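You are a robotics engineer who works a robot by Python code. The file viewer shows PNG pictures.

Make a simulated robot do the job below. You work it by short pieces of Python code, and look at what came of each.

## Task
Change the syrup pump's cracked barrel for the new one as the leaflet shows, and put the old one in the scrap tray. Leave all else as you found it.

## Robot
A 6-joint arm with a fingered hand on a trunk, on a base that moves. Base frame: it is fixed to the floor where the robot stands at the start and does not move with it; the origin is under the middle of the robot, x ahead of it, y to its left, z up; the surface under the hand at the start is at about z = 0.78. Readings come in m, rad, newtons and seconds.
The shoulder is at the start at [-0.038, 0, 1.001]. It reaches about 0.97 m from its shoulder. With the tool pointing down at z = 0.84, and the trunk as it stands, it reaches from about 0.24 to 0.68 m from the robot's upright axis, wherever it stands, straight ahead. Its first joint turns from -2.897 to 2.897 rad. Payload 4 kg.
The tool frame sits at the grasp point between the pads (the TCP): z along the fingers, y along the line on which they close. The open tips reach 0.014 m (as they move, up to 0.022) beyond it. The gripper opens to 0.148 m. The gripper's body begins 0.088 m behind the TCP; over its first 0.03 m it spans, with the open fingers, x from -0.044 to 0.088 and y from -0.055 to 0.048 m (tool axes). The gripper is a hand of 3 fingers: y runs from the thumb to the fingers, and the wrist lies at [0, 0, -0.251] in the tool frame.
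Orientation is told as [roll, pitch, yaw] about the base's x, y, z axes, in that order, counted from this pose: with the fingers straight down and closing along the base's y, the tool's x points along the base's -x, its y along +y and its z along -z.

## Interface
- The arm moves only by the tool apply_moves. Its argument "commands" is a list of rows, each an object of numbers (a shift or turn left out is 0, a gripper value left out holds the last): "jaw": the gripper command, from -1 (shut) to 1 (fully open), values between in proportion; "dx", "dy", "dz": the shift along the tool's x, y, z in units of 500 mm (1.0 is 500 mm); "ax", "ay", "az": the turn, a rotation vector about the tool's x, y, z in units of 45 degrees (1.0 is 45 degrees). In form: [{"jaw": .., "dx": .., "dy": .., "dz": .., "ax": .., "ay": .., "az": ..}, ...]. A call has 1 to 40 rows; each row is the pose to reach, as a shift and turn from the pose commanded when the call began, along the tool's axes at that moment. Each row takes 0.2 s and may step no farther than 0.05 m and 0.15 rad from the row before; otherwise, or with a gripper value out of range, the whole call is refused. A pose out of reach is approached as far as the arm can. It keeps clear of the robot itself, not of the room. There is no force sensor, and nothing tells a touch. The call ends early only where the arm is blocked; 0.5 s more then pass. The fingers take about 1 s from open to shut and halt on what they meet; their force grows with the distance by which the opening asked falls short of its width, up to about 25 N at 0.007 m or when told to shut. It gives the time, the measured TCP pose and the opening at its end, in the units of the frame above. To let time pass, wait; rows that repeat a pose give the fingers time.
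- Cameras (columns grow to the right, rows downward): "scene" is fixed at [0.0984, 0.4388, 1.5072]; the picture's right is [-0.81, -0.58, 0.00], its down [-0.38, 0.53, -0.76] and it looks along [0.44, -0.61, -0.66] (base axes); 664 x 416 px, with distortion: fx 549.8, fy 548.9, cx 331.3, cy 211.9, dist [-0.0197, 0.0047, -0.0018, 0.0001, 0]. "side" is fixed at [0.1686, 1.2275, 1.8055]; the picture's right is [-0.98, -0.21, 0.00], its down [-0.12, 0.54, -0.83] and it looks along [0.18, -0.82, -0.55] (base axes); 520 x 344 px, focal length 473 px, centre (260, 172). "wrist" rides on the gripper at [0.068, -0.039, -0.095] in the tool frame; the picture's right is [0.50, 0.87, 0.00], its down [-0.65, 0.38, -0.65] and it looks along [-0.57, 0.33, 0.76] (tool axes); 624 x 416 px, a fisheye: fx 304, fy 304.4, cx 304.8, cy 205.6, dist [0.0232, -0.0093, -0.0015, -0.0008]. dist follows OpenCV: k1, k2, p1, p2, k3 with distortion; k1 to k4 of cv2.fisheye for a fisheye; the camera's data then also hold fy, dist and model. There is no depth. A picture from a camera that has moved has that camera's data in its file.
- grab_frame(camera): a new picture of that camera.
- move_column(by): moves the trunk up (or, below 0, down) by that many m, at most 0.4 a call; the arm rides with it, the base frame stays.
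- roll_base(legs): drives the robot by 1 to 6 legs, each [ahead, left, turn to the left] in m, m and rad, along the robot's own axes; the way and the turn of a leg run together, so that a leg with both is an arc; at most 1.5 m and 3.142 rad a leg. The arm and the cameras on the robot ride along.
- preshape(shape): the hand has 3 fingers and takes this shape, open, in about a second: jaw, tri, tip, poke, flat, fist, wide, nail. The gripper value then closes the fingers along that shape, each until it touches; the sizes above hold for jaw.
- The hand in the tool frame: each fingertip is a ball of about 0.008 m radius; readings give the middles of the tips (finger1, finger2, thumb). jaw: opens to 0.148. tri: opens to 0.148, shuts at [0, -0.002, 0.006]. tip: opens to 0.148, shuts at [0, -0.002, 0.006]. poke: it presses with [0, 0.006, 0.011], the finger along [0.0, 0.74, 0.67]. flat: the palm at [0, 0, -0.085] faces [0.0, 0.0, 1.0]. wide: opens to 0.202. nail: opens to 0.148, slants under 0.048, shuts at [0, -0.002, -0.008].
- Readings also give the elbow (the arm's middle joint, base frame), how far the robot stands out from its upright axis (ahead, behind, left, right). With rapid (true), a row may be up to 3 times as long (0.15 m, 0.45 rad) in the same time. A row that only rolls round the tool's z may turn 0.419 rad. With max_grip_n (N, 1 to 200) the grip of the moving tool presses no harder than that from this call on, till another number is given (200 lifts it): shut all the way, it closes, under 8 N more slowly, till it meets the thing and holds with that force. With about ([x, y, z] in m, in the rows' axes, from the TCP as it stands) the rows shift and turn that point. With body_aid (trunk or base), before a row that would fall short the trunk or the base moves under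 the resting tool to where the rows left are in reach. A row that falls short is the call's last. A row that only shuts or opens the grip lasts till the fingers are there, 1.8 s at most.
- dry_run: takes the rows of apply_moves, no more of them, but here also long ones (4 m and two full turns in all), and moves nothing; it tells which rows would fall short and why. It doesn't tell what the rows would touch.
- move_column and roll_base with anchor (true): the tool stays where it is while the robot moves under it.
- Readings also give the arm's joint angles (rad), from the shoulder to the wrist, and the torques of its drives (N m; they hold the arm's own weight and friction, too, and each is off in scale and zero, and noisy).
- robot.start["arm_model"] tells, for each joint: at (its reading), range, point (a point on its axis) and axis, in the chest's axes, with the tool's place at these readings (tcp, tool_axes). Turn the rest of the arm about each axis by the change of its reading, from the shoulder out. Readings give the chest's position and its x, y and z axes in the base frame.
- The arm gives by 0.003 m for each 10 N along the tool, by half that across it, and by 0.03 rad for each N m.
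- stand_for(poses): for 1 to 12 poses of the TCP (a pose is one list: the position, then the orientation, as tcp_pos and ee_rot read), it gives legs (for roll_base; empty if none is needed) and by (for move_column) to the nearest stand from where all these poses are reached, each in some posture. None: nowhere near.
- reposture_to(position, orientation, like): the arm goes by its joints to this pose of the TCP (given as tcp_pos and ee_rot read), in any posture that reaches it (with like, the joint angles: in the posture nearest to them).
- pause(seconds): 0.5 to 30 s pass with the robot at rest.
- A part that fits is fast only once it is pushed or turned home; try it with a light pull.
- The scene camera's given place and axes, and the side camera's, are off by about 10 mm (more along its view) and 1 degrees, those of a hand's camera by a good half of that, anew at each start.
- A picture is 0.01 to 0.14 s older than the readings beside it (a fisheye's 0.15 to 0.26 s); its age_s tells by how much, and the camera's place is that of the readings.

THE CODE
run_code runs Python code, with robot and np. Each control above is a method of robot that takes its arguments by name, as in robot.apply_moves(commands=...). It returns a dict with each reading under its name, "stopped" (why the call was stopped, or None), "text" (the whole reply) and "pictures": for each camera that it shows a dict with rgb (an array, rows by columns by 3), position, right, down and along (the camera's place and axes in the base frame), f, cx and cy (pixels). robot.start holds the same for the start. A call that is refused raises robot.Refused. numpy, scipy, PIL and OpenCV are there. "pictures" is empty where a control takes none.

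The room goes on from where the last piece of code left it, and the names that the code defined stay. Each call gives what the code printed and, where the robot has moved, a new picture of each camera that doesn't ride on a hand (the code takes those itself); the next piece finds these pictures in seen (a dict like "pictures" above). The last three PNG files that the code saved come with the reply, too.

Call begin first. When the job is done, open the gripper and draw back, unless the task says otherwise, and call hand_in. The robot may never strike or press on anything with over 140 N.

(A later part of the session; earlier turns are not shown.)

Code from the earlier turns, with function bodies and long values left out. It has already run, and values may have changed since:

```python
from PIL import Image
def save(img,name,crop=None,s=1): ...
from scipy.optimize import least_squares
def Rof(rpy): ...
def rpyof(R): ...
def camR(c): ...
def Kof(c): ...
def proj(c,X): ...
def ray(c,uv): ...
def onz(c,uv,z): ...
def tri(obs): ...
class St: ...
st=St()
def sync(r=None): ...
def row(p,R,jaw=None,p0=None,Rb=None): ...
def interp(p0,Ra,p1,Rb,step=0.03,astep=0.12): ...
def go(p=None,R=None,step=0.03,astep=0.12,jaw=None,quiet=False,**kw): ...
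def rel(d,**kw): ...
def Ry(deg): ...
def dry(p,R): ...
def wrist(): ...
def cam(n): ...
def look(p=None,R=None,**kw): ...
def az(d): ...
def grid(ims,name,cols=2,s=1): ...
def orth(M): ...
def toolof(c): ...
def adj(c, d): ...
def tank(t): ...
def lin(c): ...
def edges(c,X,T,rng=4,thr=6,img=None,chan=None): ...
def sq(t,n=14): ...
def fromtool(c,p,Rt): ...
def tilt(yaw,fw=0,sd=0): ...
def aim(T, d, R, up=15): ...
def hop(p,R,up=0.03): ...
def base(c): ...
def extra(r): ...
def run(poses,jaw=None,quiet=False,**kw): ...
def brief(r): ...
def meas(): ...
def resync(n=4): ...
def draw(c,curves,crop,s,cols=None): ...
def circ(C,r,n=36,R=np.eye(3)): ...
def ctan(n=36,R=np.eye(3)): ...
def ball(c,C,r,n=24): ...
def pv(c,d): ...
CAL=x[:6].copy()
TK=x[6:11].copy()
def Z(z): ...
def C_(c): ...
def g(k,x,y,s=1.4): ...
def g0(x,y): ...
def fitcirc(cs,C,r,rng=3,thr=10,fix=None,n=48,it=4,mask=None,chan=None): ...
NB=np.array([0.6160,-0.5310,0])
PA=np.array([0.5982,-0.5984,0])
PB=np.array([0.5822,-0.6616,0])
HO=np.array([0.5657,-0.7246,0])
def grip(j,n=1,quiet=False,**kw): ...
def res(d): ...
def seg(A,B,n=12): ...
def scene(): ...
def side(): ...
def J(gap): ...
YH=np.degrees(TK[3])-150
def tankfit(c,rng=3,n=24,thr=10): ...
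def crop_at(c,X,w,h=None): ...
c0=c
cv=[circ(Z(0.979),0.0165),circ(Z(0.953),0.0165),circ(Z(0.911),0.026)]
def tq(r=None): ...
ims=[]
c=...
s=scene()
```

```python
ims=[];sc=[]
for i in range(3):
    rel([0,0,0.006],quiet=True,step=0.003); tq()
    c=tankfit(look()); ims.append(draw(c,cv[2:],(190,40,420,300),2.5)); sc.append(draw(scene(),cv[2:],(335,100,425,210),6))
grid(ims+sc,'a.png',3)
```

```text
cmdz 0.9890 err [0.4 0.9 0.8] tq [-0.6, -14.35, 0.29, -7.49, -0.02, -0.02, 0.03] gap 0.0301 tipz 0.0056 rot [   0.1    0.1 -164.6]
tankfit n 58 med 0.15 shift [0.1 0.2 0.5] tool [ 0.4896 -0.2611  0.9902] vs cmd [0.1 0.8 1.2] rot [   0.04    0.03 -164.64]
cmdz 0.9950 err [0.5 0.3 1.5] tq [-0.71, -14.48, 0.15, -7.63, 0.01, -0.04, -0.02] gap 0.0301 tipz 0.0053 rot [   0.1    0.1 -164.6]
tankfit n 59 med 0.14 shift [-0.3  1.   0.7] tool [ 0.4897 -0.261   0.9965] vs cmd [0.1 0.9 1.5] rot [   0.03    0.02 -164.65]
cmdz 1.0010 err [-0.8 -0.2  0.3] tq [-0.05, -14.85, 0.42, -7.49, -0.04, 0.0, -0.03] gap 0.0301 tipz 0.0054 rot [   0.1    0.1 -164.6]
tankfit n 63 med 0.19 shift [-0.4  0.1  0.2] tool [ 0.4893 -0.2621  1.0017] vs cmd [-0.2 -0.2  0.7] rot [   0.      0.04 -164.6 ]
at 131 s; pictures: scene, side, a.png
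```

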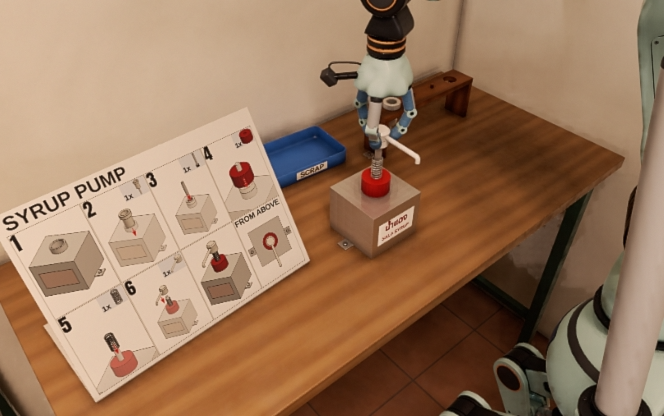

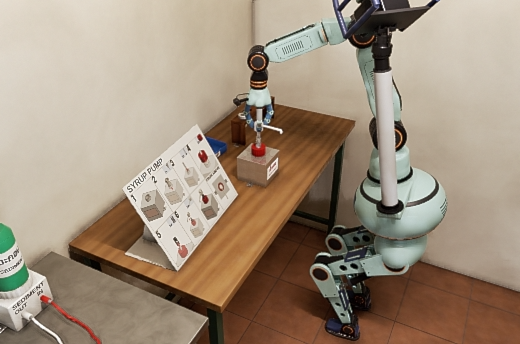

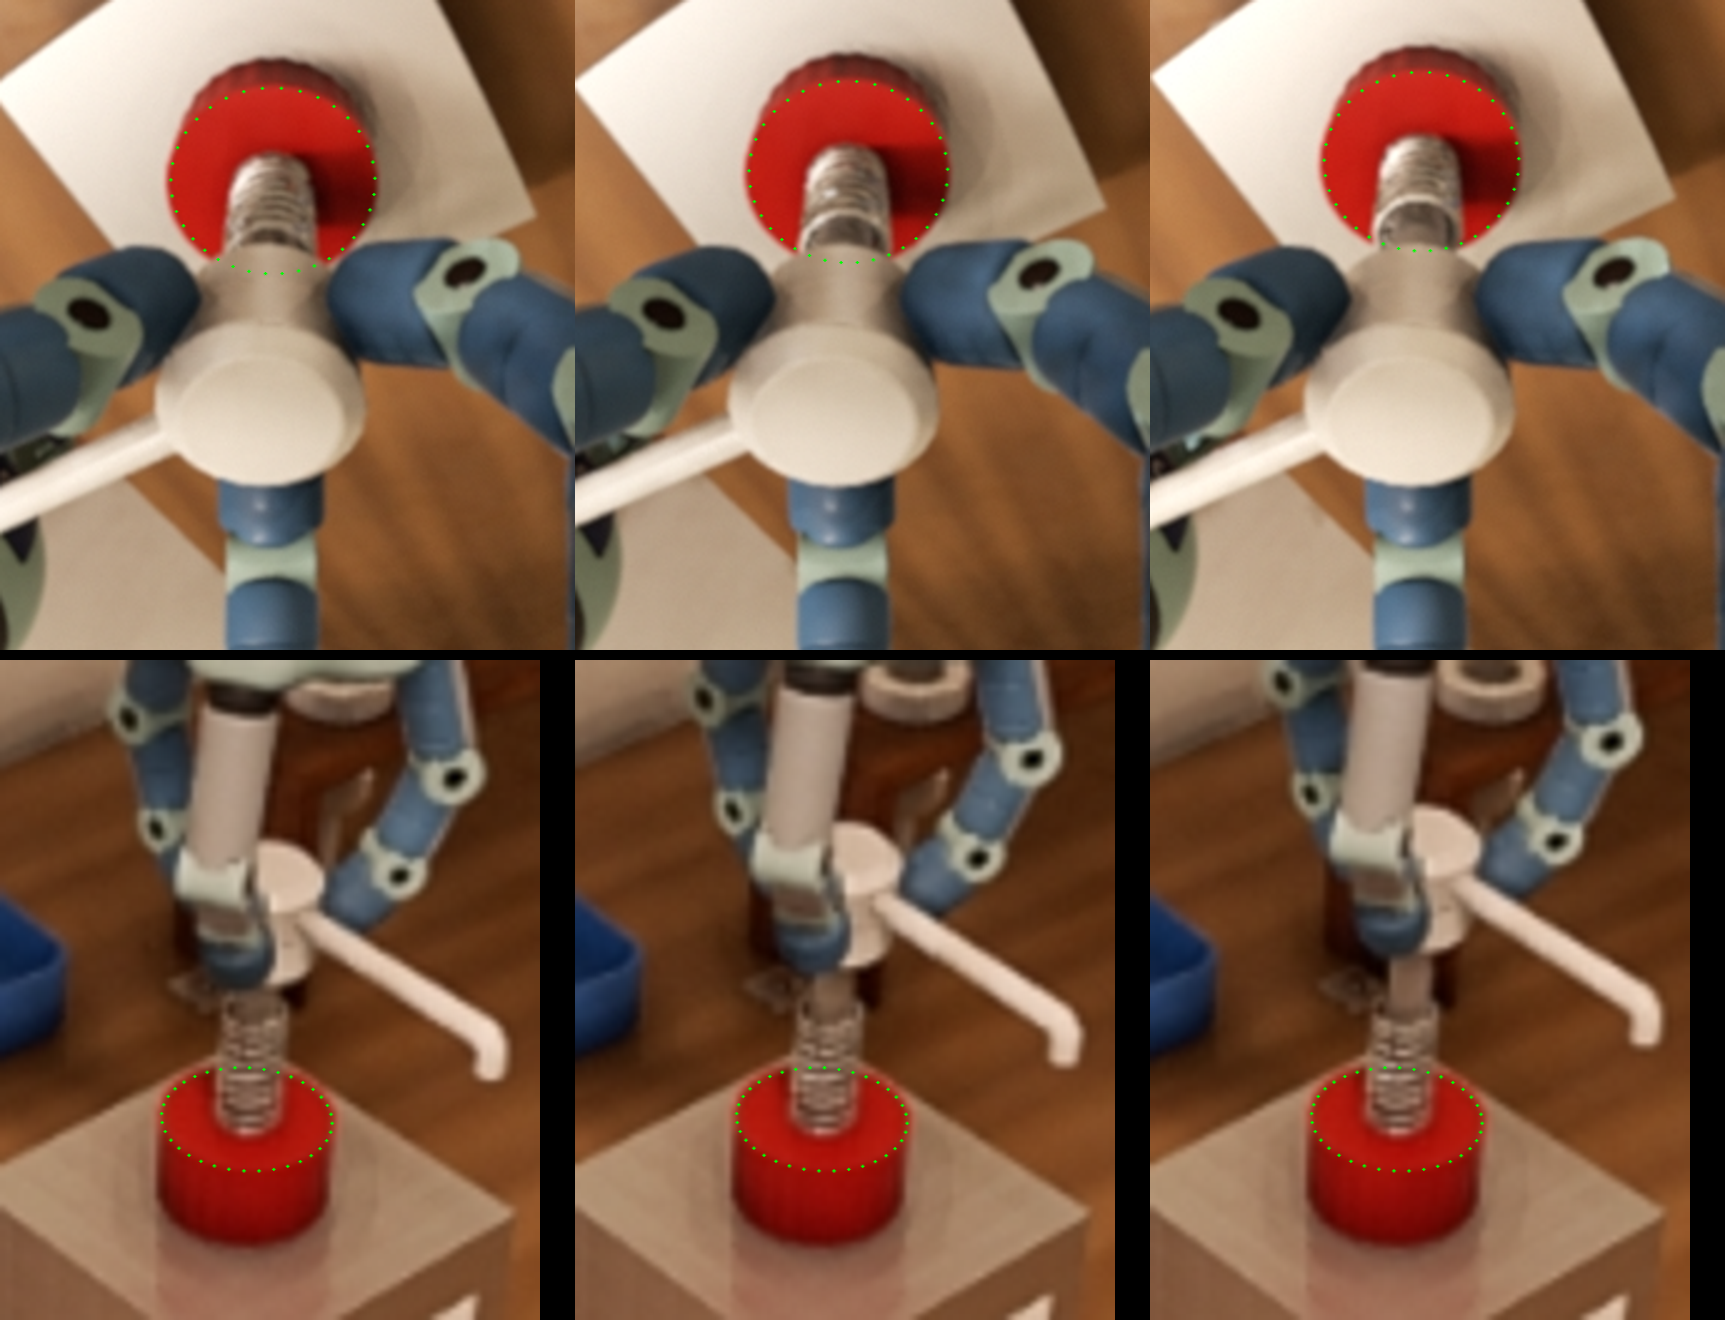

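```python
ims=[];sc=[]
for i in range(3):
    for j in range(2):
        rel([0,0,0.003],quiet=True); tq()
    c=tankfit(look()); ims.append(draw(c,cv[2:],(190,20,420,280),2.5)); sc.append(draw(scene(),cv[2:],(335,95,425,205),6))
grid(ims+sc,'a.png',3)
```

```text
cmdz 1.0040 err [0.9 0.  2. ] tq [-0.18, -14.63, -0.07, -7.72, 0.04, -0.05, -0.04] gap 0.0301 tipz 0.0054 rot [   0.1    0.1 -164.6]
cmdz 1.0070 err [0.3 0.7 1.7] tq [-0.85, -14.64, 0.27, -7.56, -0.02, -0.04, -0.03] gap 0.0301 tipz 0.0054 rot [   0.1    0.1 -164.6]
tankfit n 66 med 0.18 shift [-0.2 -0.2 -0.2] tool [ 0.4894 -0.2612  1.0083] vs cmd [-0.2  0.7  1.3] rot [   0.04    0.02 -164.65]
cmdz 1.0100 err [ 0.5  0.8 -0.9] tq [-0.81, -16.74, 0.14, -9.42, 0.15, -0.11, -0.03] gap 0.03 tipz 0.0051 rot [   0.2   -0.1 -164.6]
cmdz 1.0130 err [ 2.2 -1.2 -2. ] tq [-1.3, -18.71, 0.21, -10.44, 0.26, -0.07, 0.01] gap 0.03 tipz 0.0051 rot [   0.2   -0.1 -164.6]
tankfit n 68 med 0.14 shift [-1.1  0.9  0.6] tool [ 0.4907 -0.2614  1.0113] vs cmd [ 1.2  0.5 -1.7] rot [   0.13   -0.07 -164.63]
cmdz 1.0160 err [ 0.3 -0.6  0.2] tq [-1.08, -14.65, 0.07, -7.01, -0.01, -0.1, 0.03] gap 0.0303 tipz 0.0054 rot [   0.2    0.1 -164.6]
cmdz 1.0190 err [-0.6  0.3  0.8] tq [-0.79, -14.51, 0.17, -7.43, 0.1, 0.05, -0.04] gap 0.0303 tipz 0.0054 rot [   0.2    0.1 -164.6]
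tankfit n 74 med 0.15 shift [0.2 0.4 0.4] tool [ 0.489  -0.2612  1.0199] vs cmd [-0.6  0.7  0.9] rot [   0.13    0.03 -164.64]
at 137 s; pictures: scene, side, a.png
```

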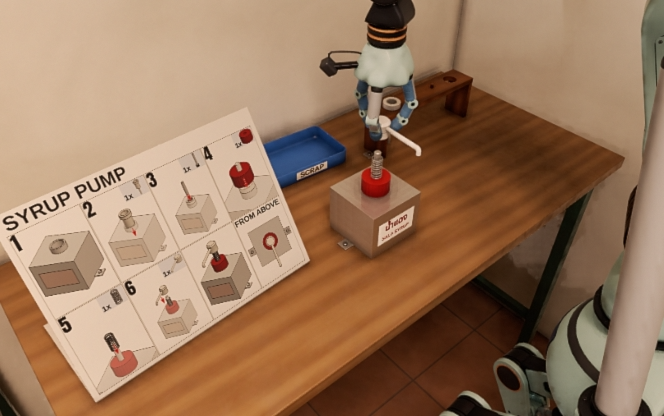

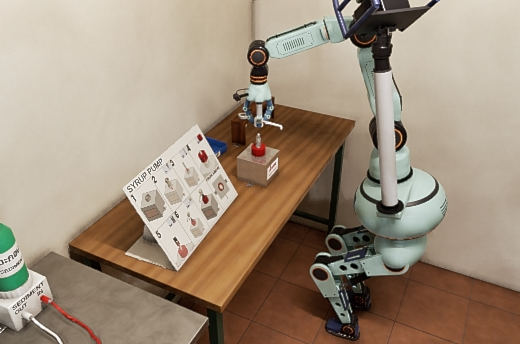

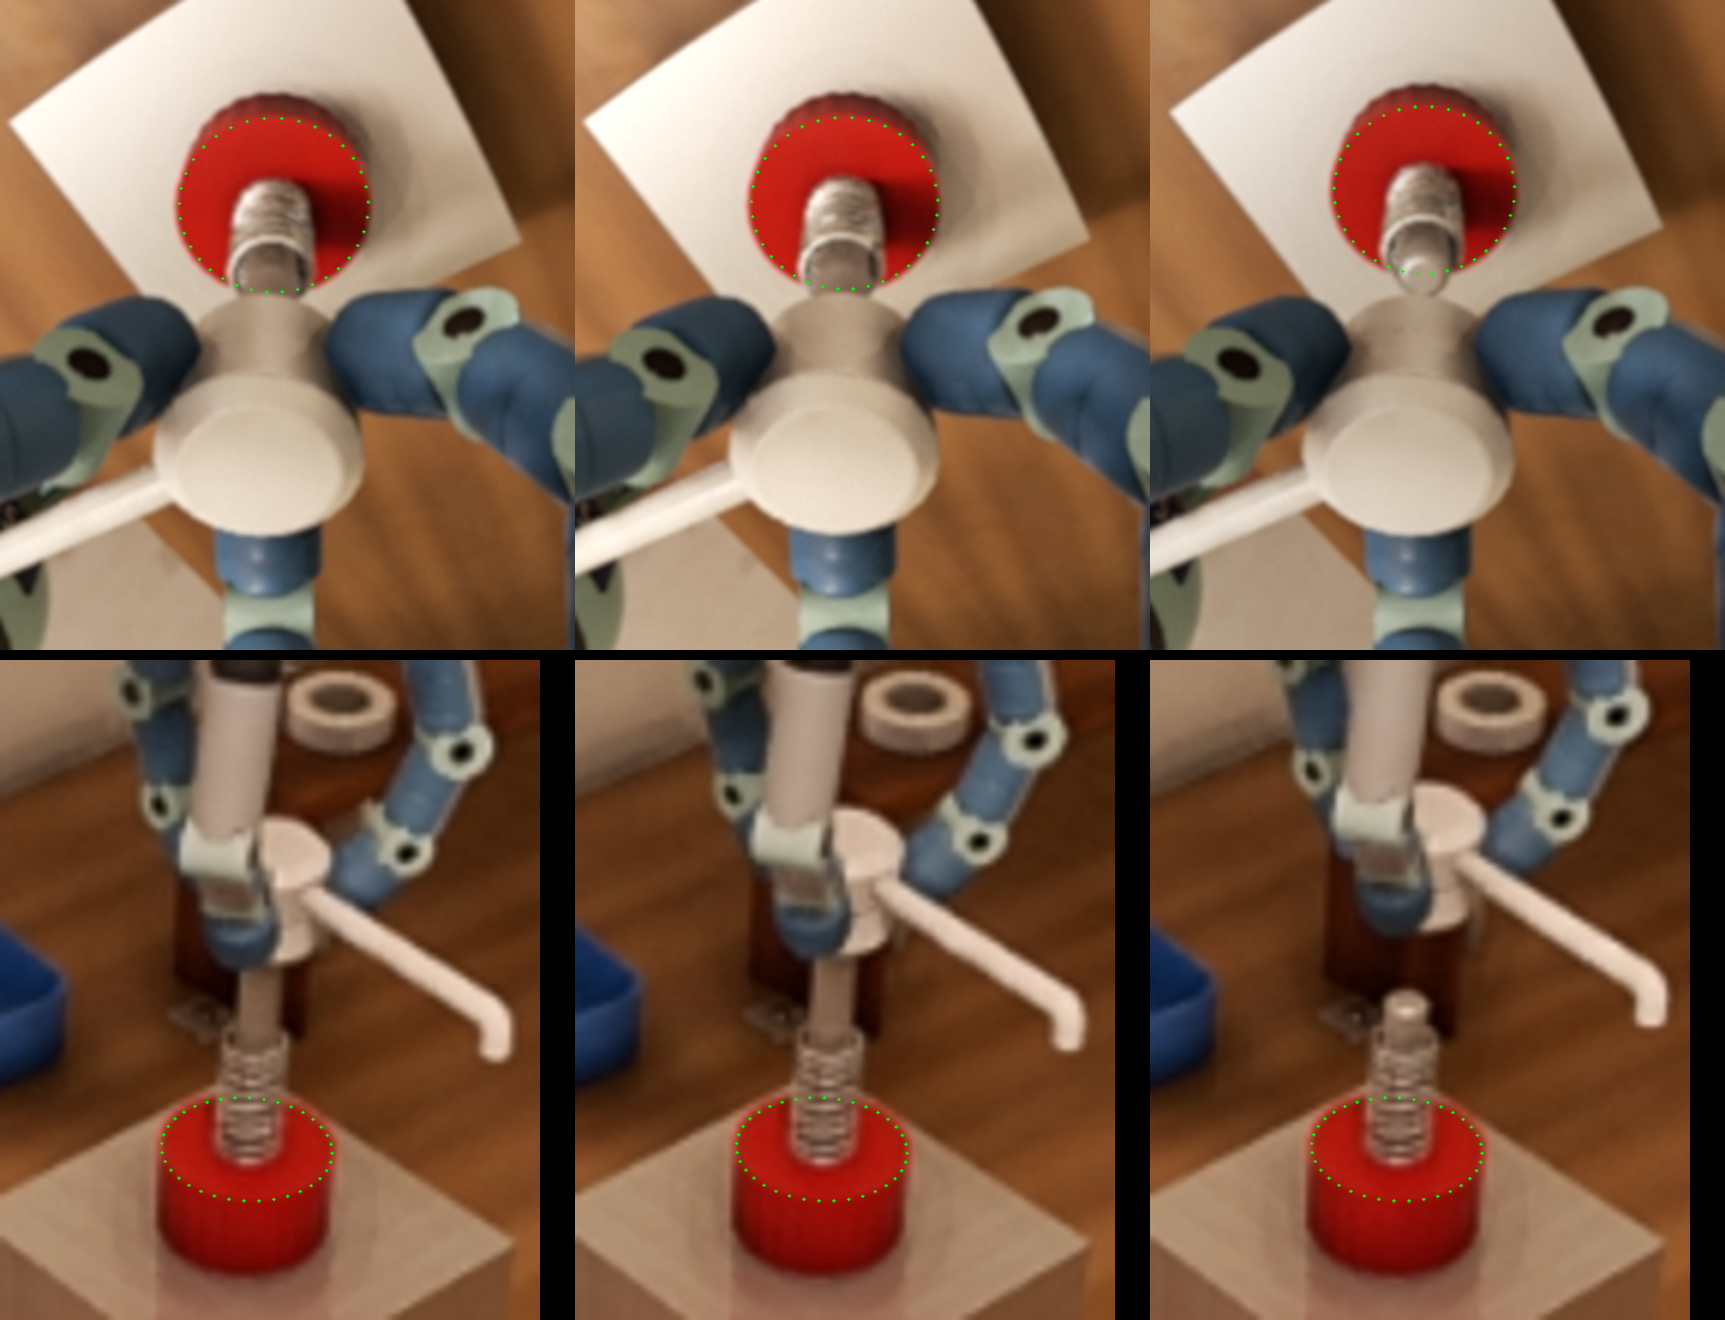

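```python
HG1=c
rel([0,0,0.02],quiet=True)
go(PB+[0,0,1.0],step=0.025,quiet=True); go(PB+[0,0,0.945],quiet=True,step=0.015); resync(6); go(PB+[0,0,0.935],Ry(YH))
c=C_(look()); print(c['tool'][0])
def peg(P): return np.vstack([circ(P+[0,0,0.897],0.0035,12),circ(P+[0,0,0.887],0.0035,12)])
rc=[peg(PA),peg(PB),circ(HO+[0,0,0.887],0.016),circ(NB+[0,0,0.899],0.02)]
Image.fromarray(draw(c,rc,(100,0,520,320),3.5)).save('a.png')
Image.fromarray(draw(scene(),rc,(370,20,490,130),8)).save('b.png')
```

```text
resync [-0.0016 -0.      0.0005] [0.0004 0.0003 0.0002] [-0.1099 -0.0506 -0.0119]
t 146.4 tcp [0.5822, -0.6621, 0.9343] err mm [ 0.  -0.5 -0.7] rot [   0.2    0.1 -164.6] gap 0.0309 stop None
[ 0.5822 -0.6616  0.9342]
at 147 s; pictures: scene, side, a.png, b.png
```

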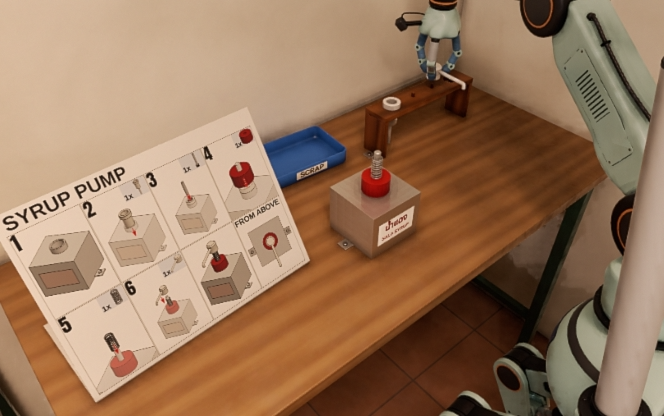

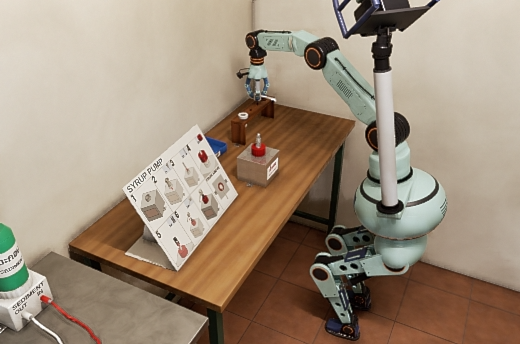

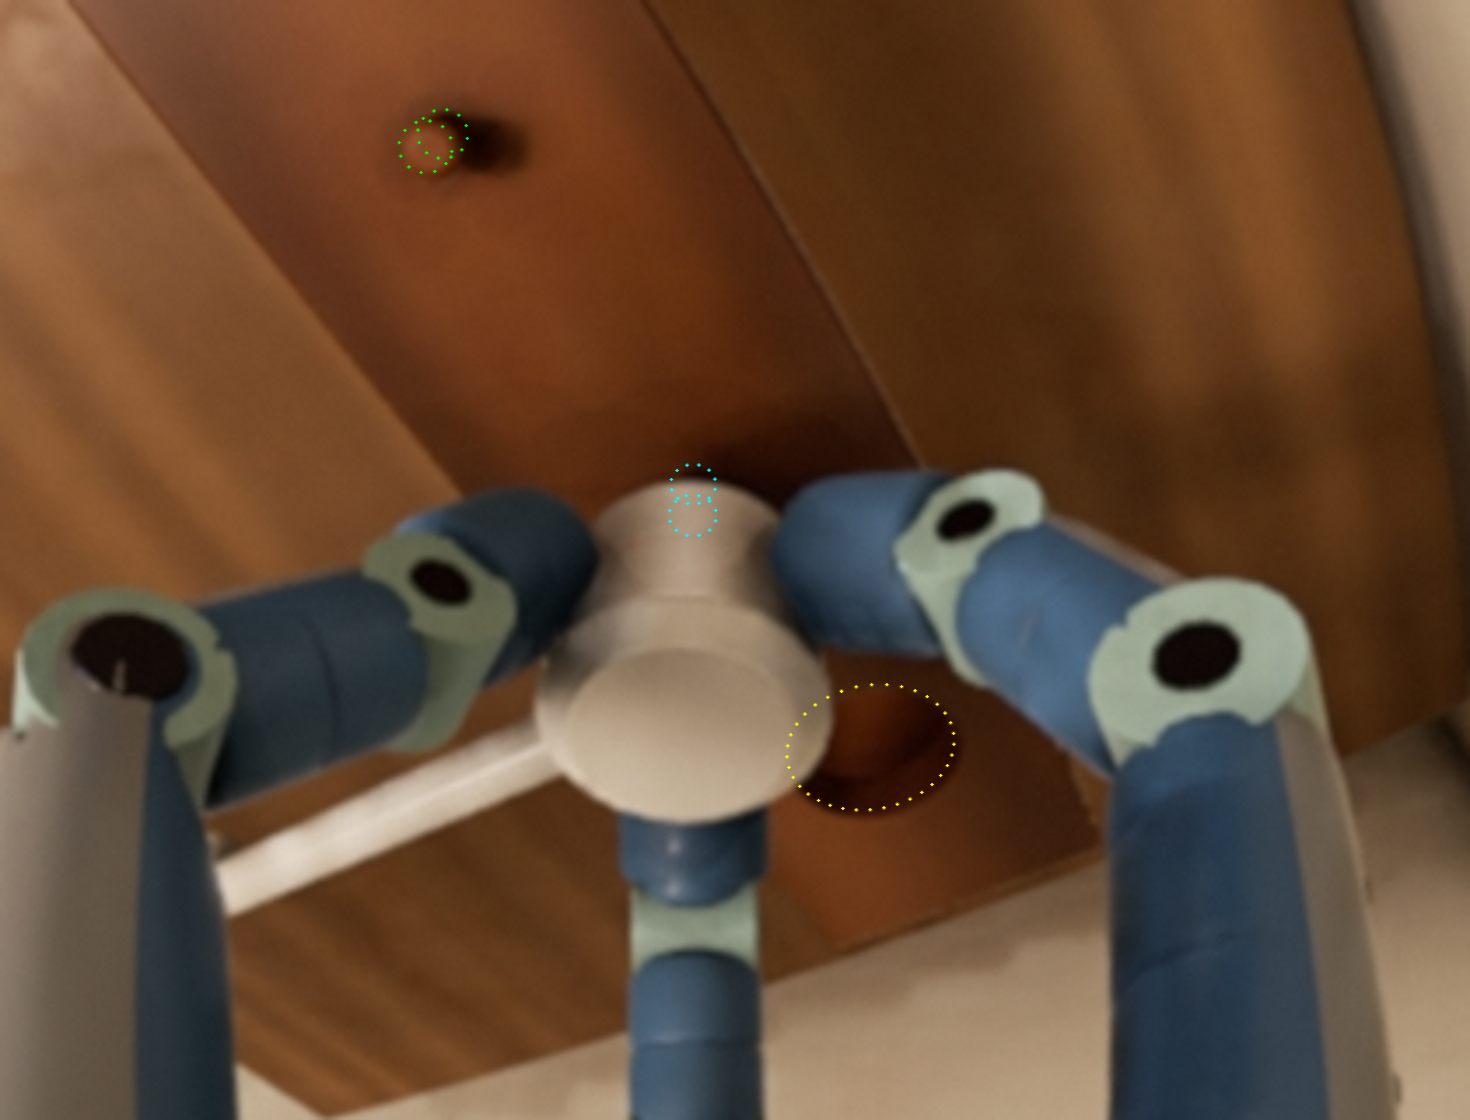

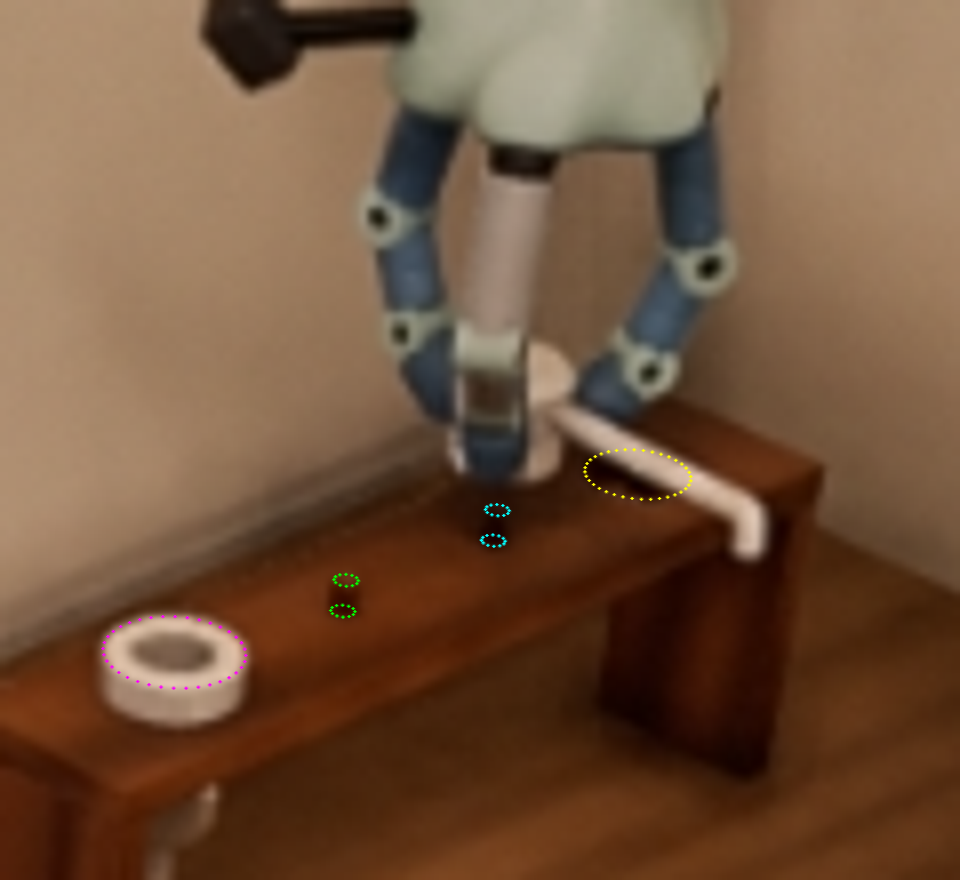

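```python
go(PB+[0,0,0.919],step=0.006,quiet=True); tq()
t0=st.r['joint torques'][1]
for z in [0.916,0.913,0.910,0.908,0.9065,0.905,0.904]:
    go(PB+[0,0,z],quiet=True); tq()
    if st.r['joint torques'][1]-t0>1.5: break
c=C_(look()); print(c['tool'][0])
grid([draw(c,rc,(190,60,420,290),3.5),draw(scene(),rc,(390,30,490,130),8)],'a.png')
```

```text
cmdz 0.9190 err [ 0.8  0.6 -0.7] tq [1.48, -25.04, 0.16, -7.01, 0.03, -0.1, -0.03] gap 0.0312 tipz 0.0047 rot [   0.2    0.1 -164.6]
cmdz 0.9160 err [ 1.4  1.3 -1. ] tq [1.42, -24.49, 0.01, -7.2, 0.05, -0.13, -0.01] gap 0.0312 tipz 0.0047 rot [   0.2    0.1 -164.6]
cmdz 0.9130 err [ 0.3 -0.1  0.6] tq [1.3, -24.3, 0.19, -7.47, 0.0, -0.09, 0.03] gap 0.0312 tipz 0.0047 rot [   0.2    0.1 -164.6]
cmdz 0.9100 err [ 1.4 -0.3  0.4] tq [1.45, -24.36, 0.15, -7.07, 0.08, -0.14, -0.03] gap 0.0312 tipz 0.0047 rot [   0.2    0.1 -164.6]
cmdz 0.9080 err [ 0.8  0.7 -0.4] tq [1.24, -24.72, 0.12, -7.09, 0.07, -0.07, -0.03] gap 0.0312 tipz 0.0047 rot [   0.2    0.1 -164.6]
cmdz 0.9065 err [-0.1 -0.8 -0.3] tq [1.77, -24.96, 0.06, -7.17, 0.1, -0.09, -0.02] gap 0.0312 tipz 0.0047 rot [   0.2    0.1 -164.6]
cmdz 0.9050 err [-0.1  0.7  0.3] tq [2.14, -23.45, 0.1, -6.42, 0.11, -0.06, -0.05] gap 0.0312 tipz 0.0047 rot [   0.2    0.1 -164.6]
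[ 0.5817 -0.6615  0.9056]
at 152 s; pictures: scene, side, a.png
```

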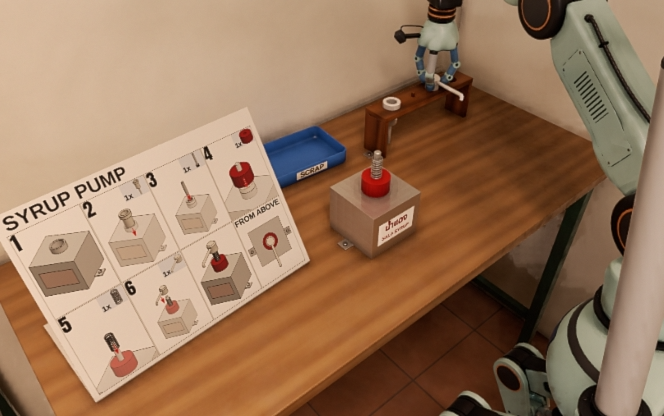

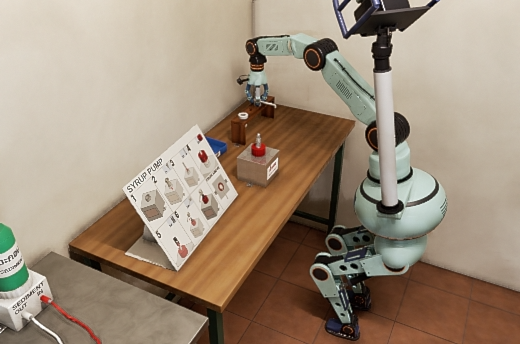

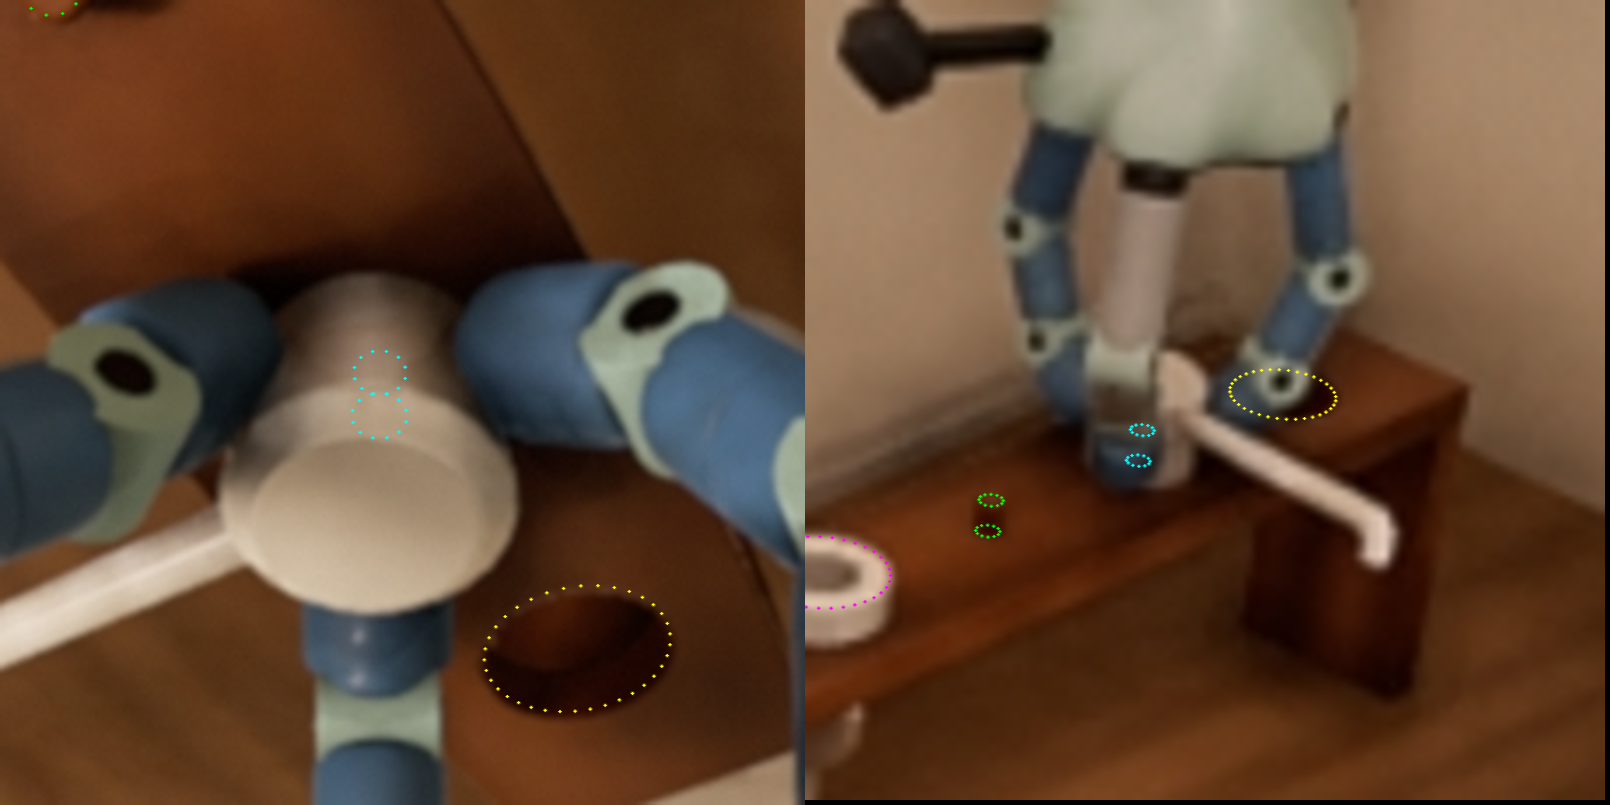

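```python
grip(J(0.040)); c1=C_(look()); grip(J(0.056)); c2=C_(look())
go(PB+[0,0,0.96],step=0.012); c3=C_(look())
hc=[circ(PB+[0,0,0.887],0.016),circ(PB+[0,0,0.913],0.0168)]
grid([draw(k,hc,(190,40,420,290),2.6) for k in (c1,c2,c3)]+[draw(scene(),hc,(400,40,490,130),6.5)],'a.png',2)
HPARK=c2
```

```text
jaw -0.45945945945945943 gap 0.04 [[0.0238, 0.0137, 0.0061], [-0.0239, 0.0143, 0.0058], [0.0001, -0.0271, 0.006]] [0.5821, -0.6597, 0.9048]
jaw -0.2432432432432432 gap 0.0562 [[0.0311, 0.0185, 0.0062], [-0.0306, 0.0177, 0.0059], [-0.0004, -0.0363, 0.0057]] [0.5821, -0.6597, 0.9048]
t 156.2 tcp [0.5822, -0.6617, 0.9593] err mm [ 0.  -0.1 -0.7] rot [   0.2    0.1 -164.6] gap 0.0562 stop None
at 157 s; pictures: scene, side, a.png
```

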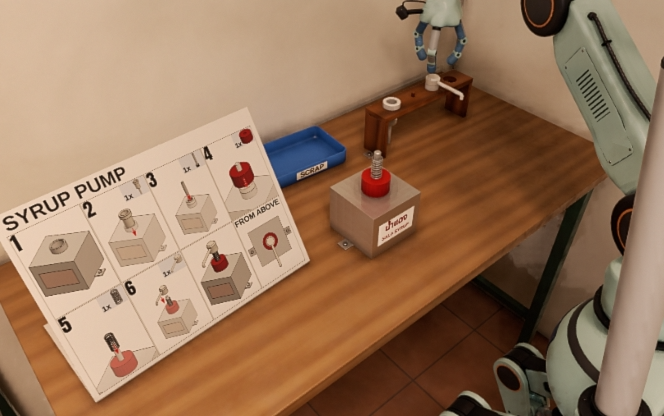

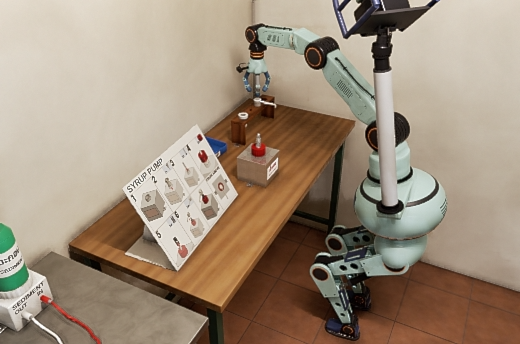

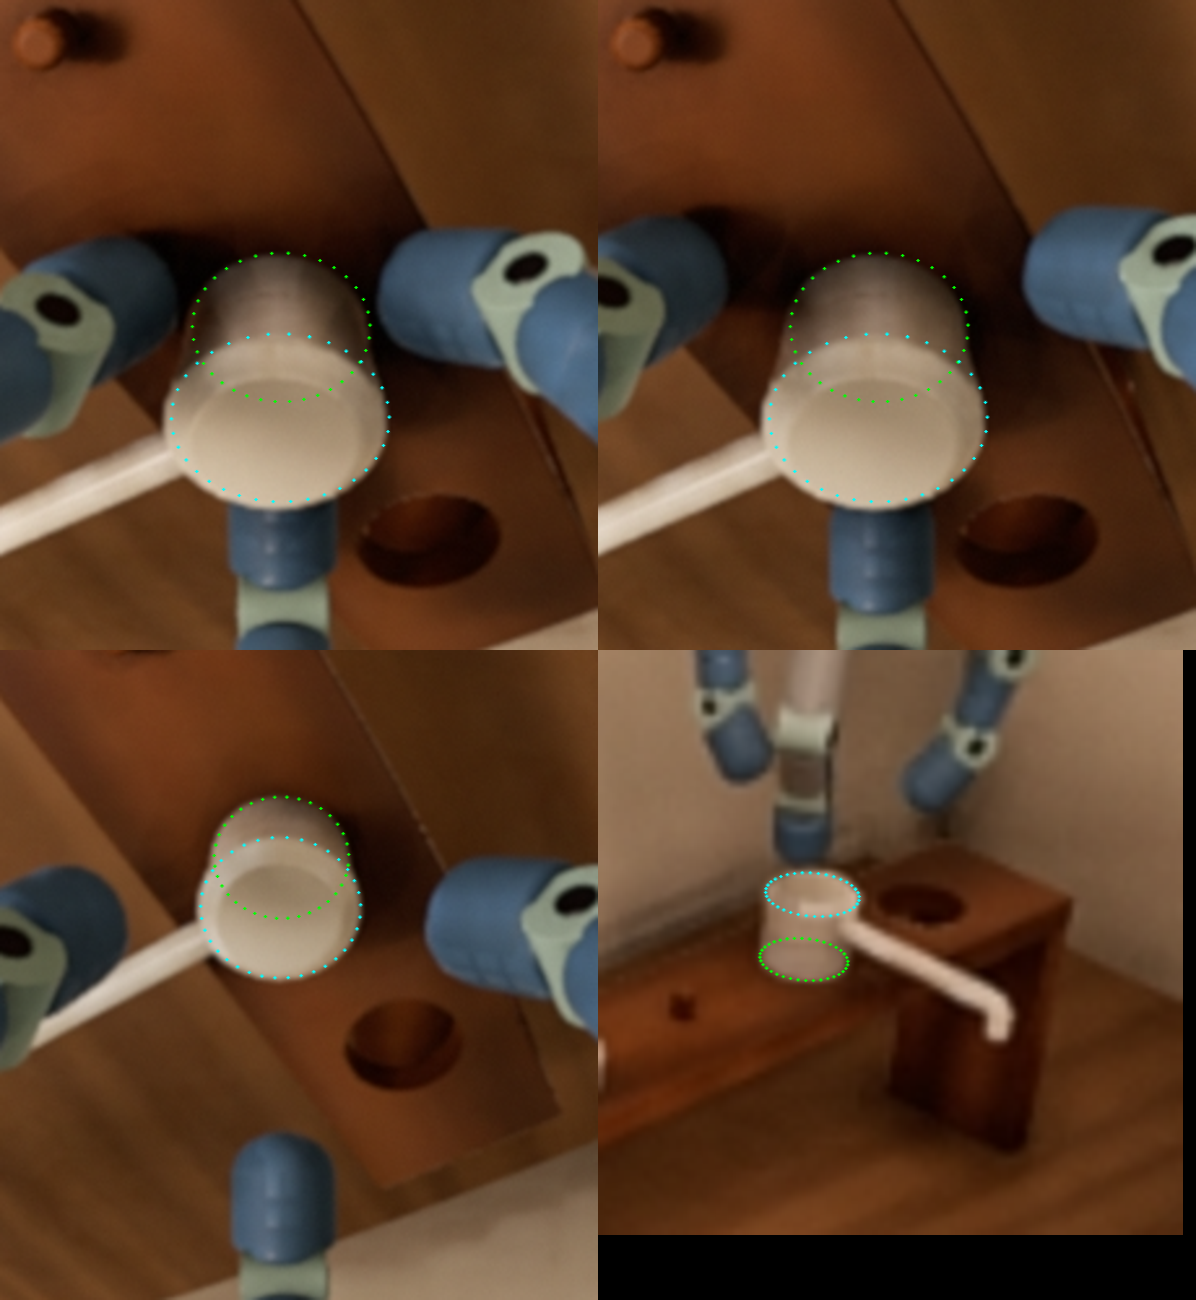

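```python
go(PB+[0,0,1.02],quiet=True); go([0.50,-0.40,1.04],Ry(-70),quiet=True)
R=tilt(-44.6,35,0); go(aim(Z(0.935),0.19,R,12),R,jaw=J(0.09)); ca=tankfit(look())
YS=25
hop(Z(1.0),Ry(YS),0.03); resync(6); go(Z(1.0),Ry(YS)); cb=tankfit(look())
cv=[circ(Z(0.911),0.026),circ(Z(0.9115),0.010),circ(Z(0.953),0.010),circ(Z(0.964),0.006)]
grid([draw(k,cv,crop_at(k,Z(0.935),60,75),7) for k in (ca,cb)],'a.png')
```

```text
t 162.5 tcp [0.4406, -0.2477, 0.9887] err mm [0.5 0.4 2.8] rot [ 19.1 -29.9 -49.8] gap 0.0889 stop None
tankfit n 86 med 0.11 shift [ 0.  -0.3 -1.1] tool [ 0.4405 -0.2485  0.9876] vs cmd [ 0.4 -0.5  1.7] rot [ 18.99 -29.68 -49.8 ]
resync [ 0.0014 -0.0003 -0.0005] [0.0005 0.0008 0.0006] [ 0.1576  0.1239 -0.4056]
t 169.5 tcp [0.4889, -0.2621, 1.0026] err mm [-1.5 -1.2  2.6] rot [-0.2 -0.2 25.4] gap 0.0889 stop None
tankfit n 90 med 0.15 shift [-0.4 -0.   0.4] tool [ 0.4904 -0.2618  1.0026] vs cmd [ 0.  -0.9  2.6] rot [-0.1  -0.06 25.31]
at 170 s; pictures: scene, side, a.png
```

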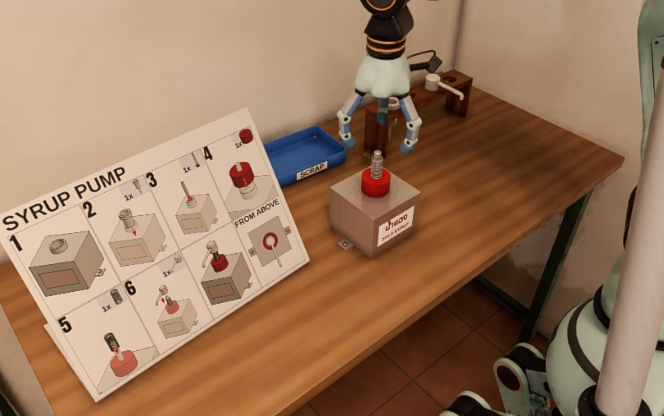

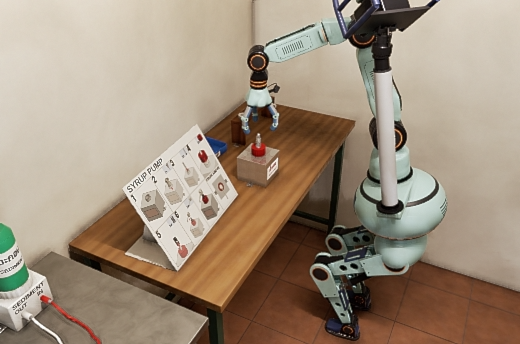

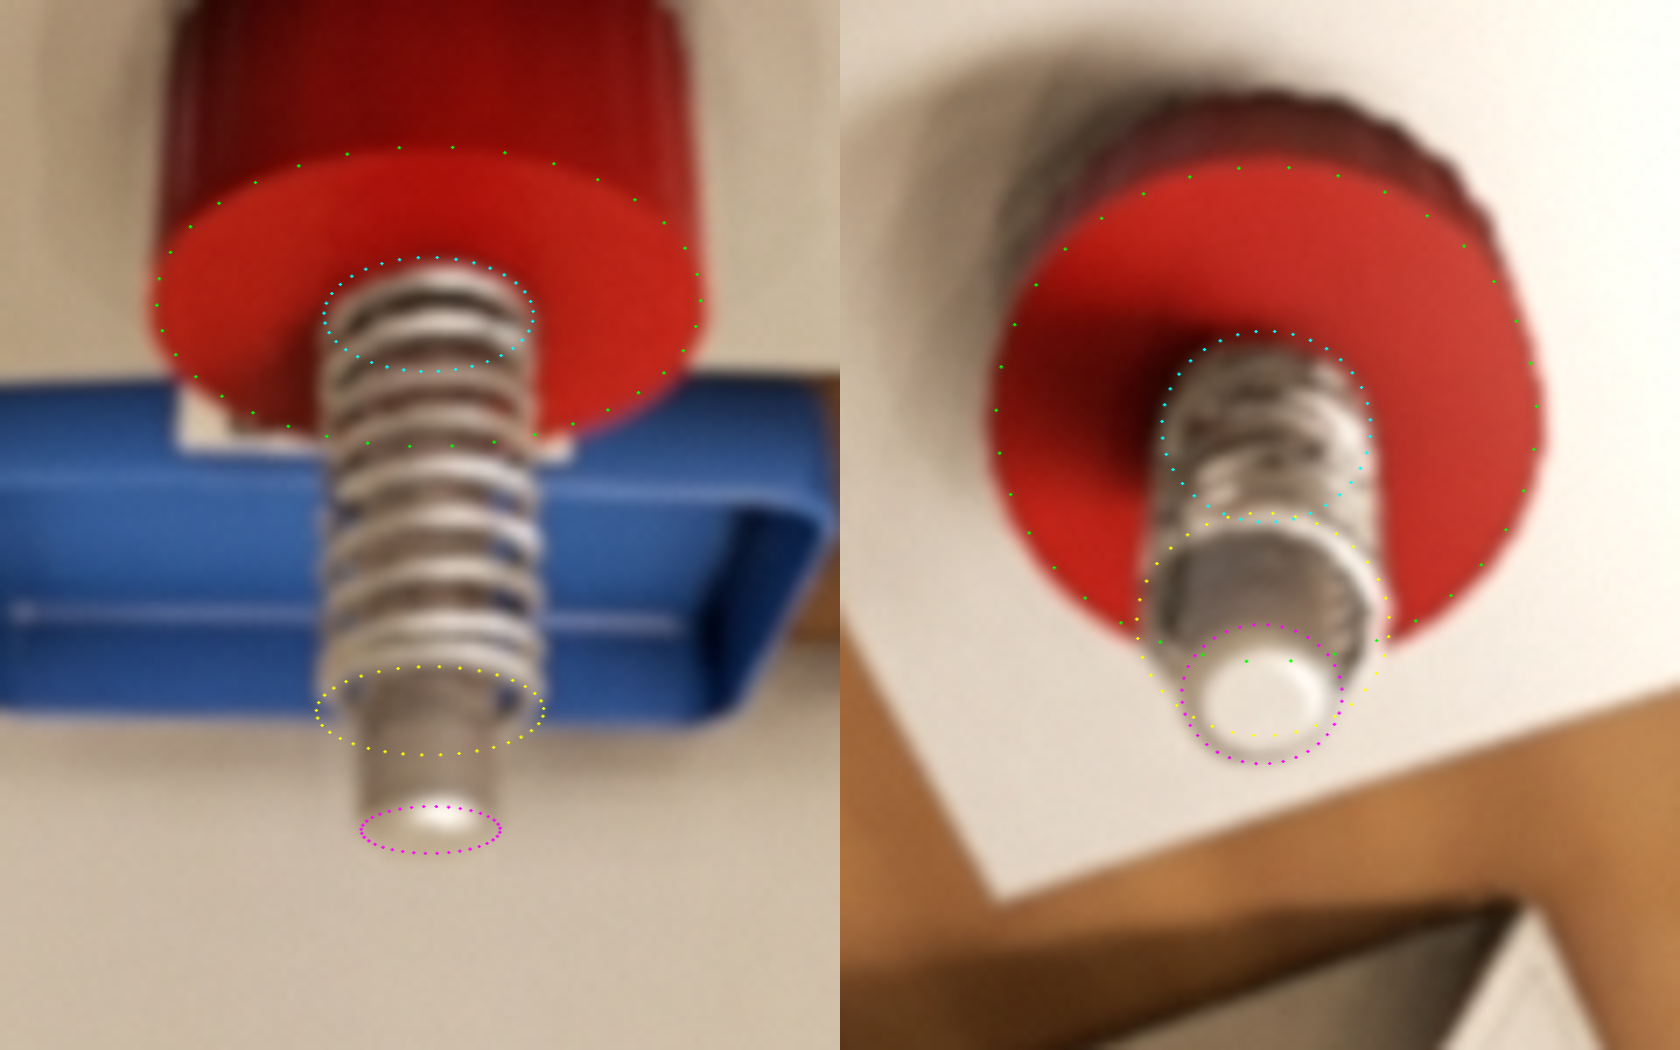

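```python
for d in [(0,0,0),(0,0,-0.004),(0,0,-0.004),(0.001,0,0),(0,0.001,0),(-0.001,0,0),(0,-0.001,0),(0,0,0.004),(0,0,0.004),(0,0,-0.008)]:
    rel(d,quiet=True); print(d,end=' '); c=tankfit(look())
```

```text
(0, 0, 0) tankfit n 90 med 0.15 shift [-0.4 -0.1  0.4] tool [ 0.4904 -0.2618  1.0026] vs cmd [ 0.  -0.9  2.6] rot [-0.1  -0.06 25.31]
(0, 0, -0.004) tankfit n 90 med 0.17 shift [-0.5 -0.5  1. ] tool [ 0.4899 -0.2611  0.9974] vs cmd [-0.5 -0.2  1.4] rot [-0.02 -0.05 25.32]
(0, 0, -0.004) tankfit n 90 med 0.19 shift [-0.2 -0.1 -0.3] tool [ 0.4891 -0.2614  0.993 ] vs cmd [-1.3 -0.5  1. ] rot [-0.04 -0.05 25.33]
(0.001, 0, 0) tankfit n 90 med 0.24 shift [ 0.  -0.5 -0.3] tool [ 0.49   -0.2614  0.9932] vs cmd [-1.4 -0.5  1.2] rot [-0.08 -0.02 25.37]
(0, 0.001, 0) tankfit n 88 med 0.2 shift [-0.8  0.7  0.4] tool [ 0.4912 -0.2605  0.9932] vs cmd [-0.1 -0.6  1.2] rot [-0.08 -0.05 25.28]
(-0.001, 0, 0) tankfit n 90 med 0.2 shift [-0.  -0.3  0.7] tool [ 0.4902 -0.2604  0.993 ] vs cmd [-0.1 -0.5  1. ] rot [-0.05 -0.06 25.3 ]
(0, -0.001, 0) tankfit n 90 med 0.2 shift [ 0.1 -0.3  0.7] tool [ 0.4903 -0.2604  0.993 ] vs cmd [-0.1  0.5  1. ] rot [-0.05 -0.06 25.31]
(0, 0, 0.004) tankfit n 89 med 0.2 shift [-0.1 -0.6 -0. ] tool [ 0.4904 -0.2604  0.9968] vs cmd [0.1 0.5 0.8] rot [-0.06 -0.04 25.32]
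(0, 0, 0.004) tankfit n 89 med 0.18 shift [-0.   0.2  0.5] tool [ 0.4904 -0.2603  1.0006] vs cmd [0.  0.6 0.6] rot [-0.12 -0.07 25.32]
(0, 0, -0.008) tankfit n 89 med 0.17 shift [-0.1 -0.6 -0.2] tool [ 0.49   -0.26    0.9936] vs cmd [-0.3  0.9  1.6] rot [-0.04 -0.04 25.34]
at 180 s; pictures: scene, side
```

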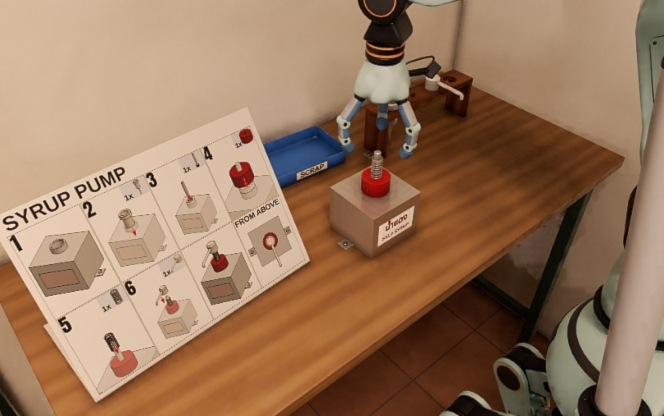

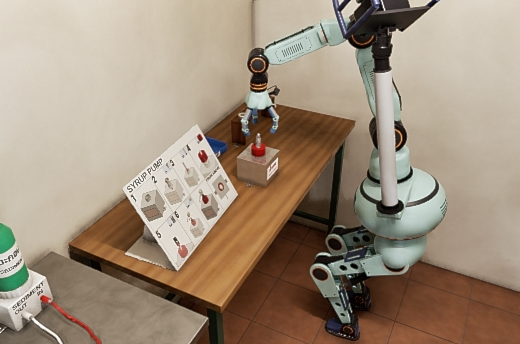

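```python
def center(target,tol=0.0005,n=4,zt=0.001):
    for i in range(n):
        c=tankfit(look()); e=np.array(target)-c['tool'][0]
        if np.hypot(*e[:2])<tol and abs(e[2])<zt: break
        if i<n-1: rel(e*0.9,quiet=True)
    return c
st.p=st.p+[0,0.0003,0.001]
go(Z(0.975),jaw=J(0.045),quiet=True,step=0.01); go(Z(0.946),step=0.01,quiet=True)
c0=center(Z(0.946))
grip(J(0.028)); grip(-1,max_grip_n=8); c1=tankfit(look())
grid([draw(k,cv,(220,80,390,270),4.5) for k in (c0,c1)],'a.png')
```

```text
tankfit n 76 med 0.31 shift [-0.9 -0.3  0.1] tool [ 0.4897 -0.2601  0.9453] vs cmd [-0.6  0.8 -0.7] rot [-0.06 -0.08 25.36]
tankfit n 78 med 0.3 shift [-0.3 -1.2  0.7] tool [ 0.4903 -0.2609  0.9464] vs cmd [-0.6  0.7 -0.2] rot [-0.09 -0.07 25.35]
jaw -0.6216216216216216 gap 0.0289 [[0.0185, 0.0109, 0.0047], [-0.0194, 0.011, 0.0055], [0.0004, -0.0213, 0.0064]] [0.491, -0.2593, 0.9464]
jaw -1 gap 0.0171 [[0.0148, 0.0083, 0.0063], [-0.0143, 0.0083, 0.006], [-0.0001, -0.0148, 0.0053]] [0.491, -0.2593, 0.9464]
tankfit n 73 med 0.31 shift [-0.4 -1.2  0.5] tool [ 0.4903 -0.2609  0.9462] vs cmd [-0.6  0.7 -0.5] rot [-0.11 -0.07 25.35]
at 187 s; pictures: scene, side, a.png
```

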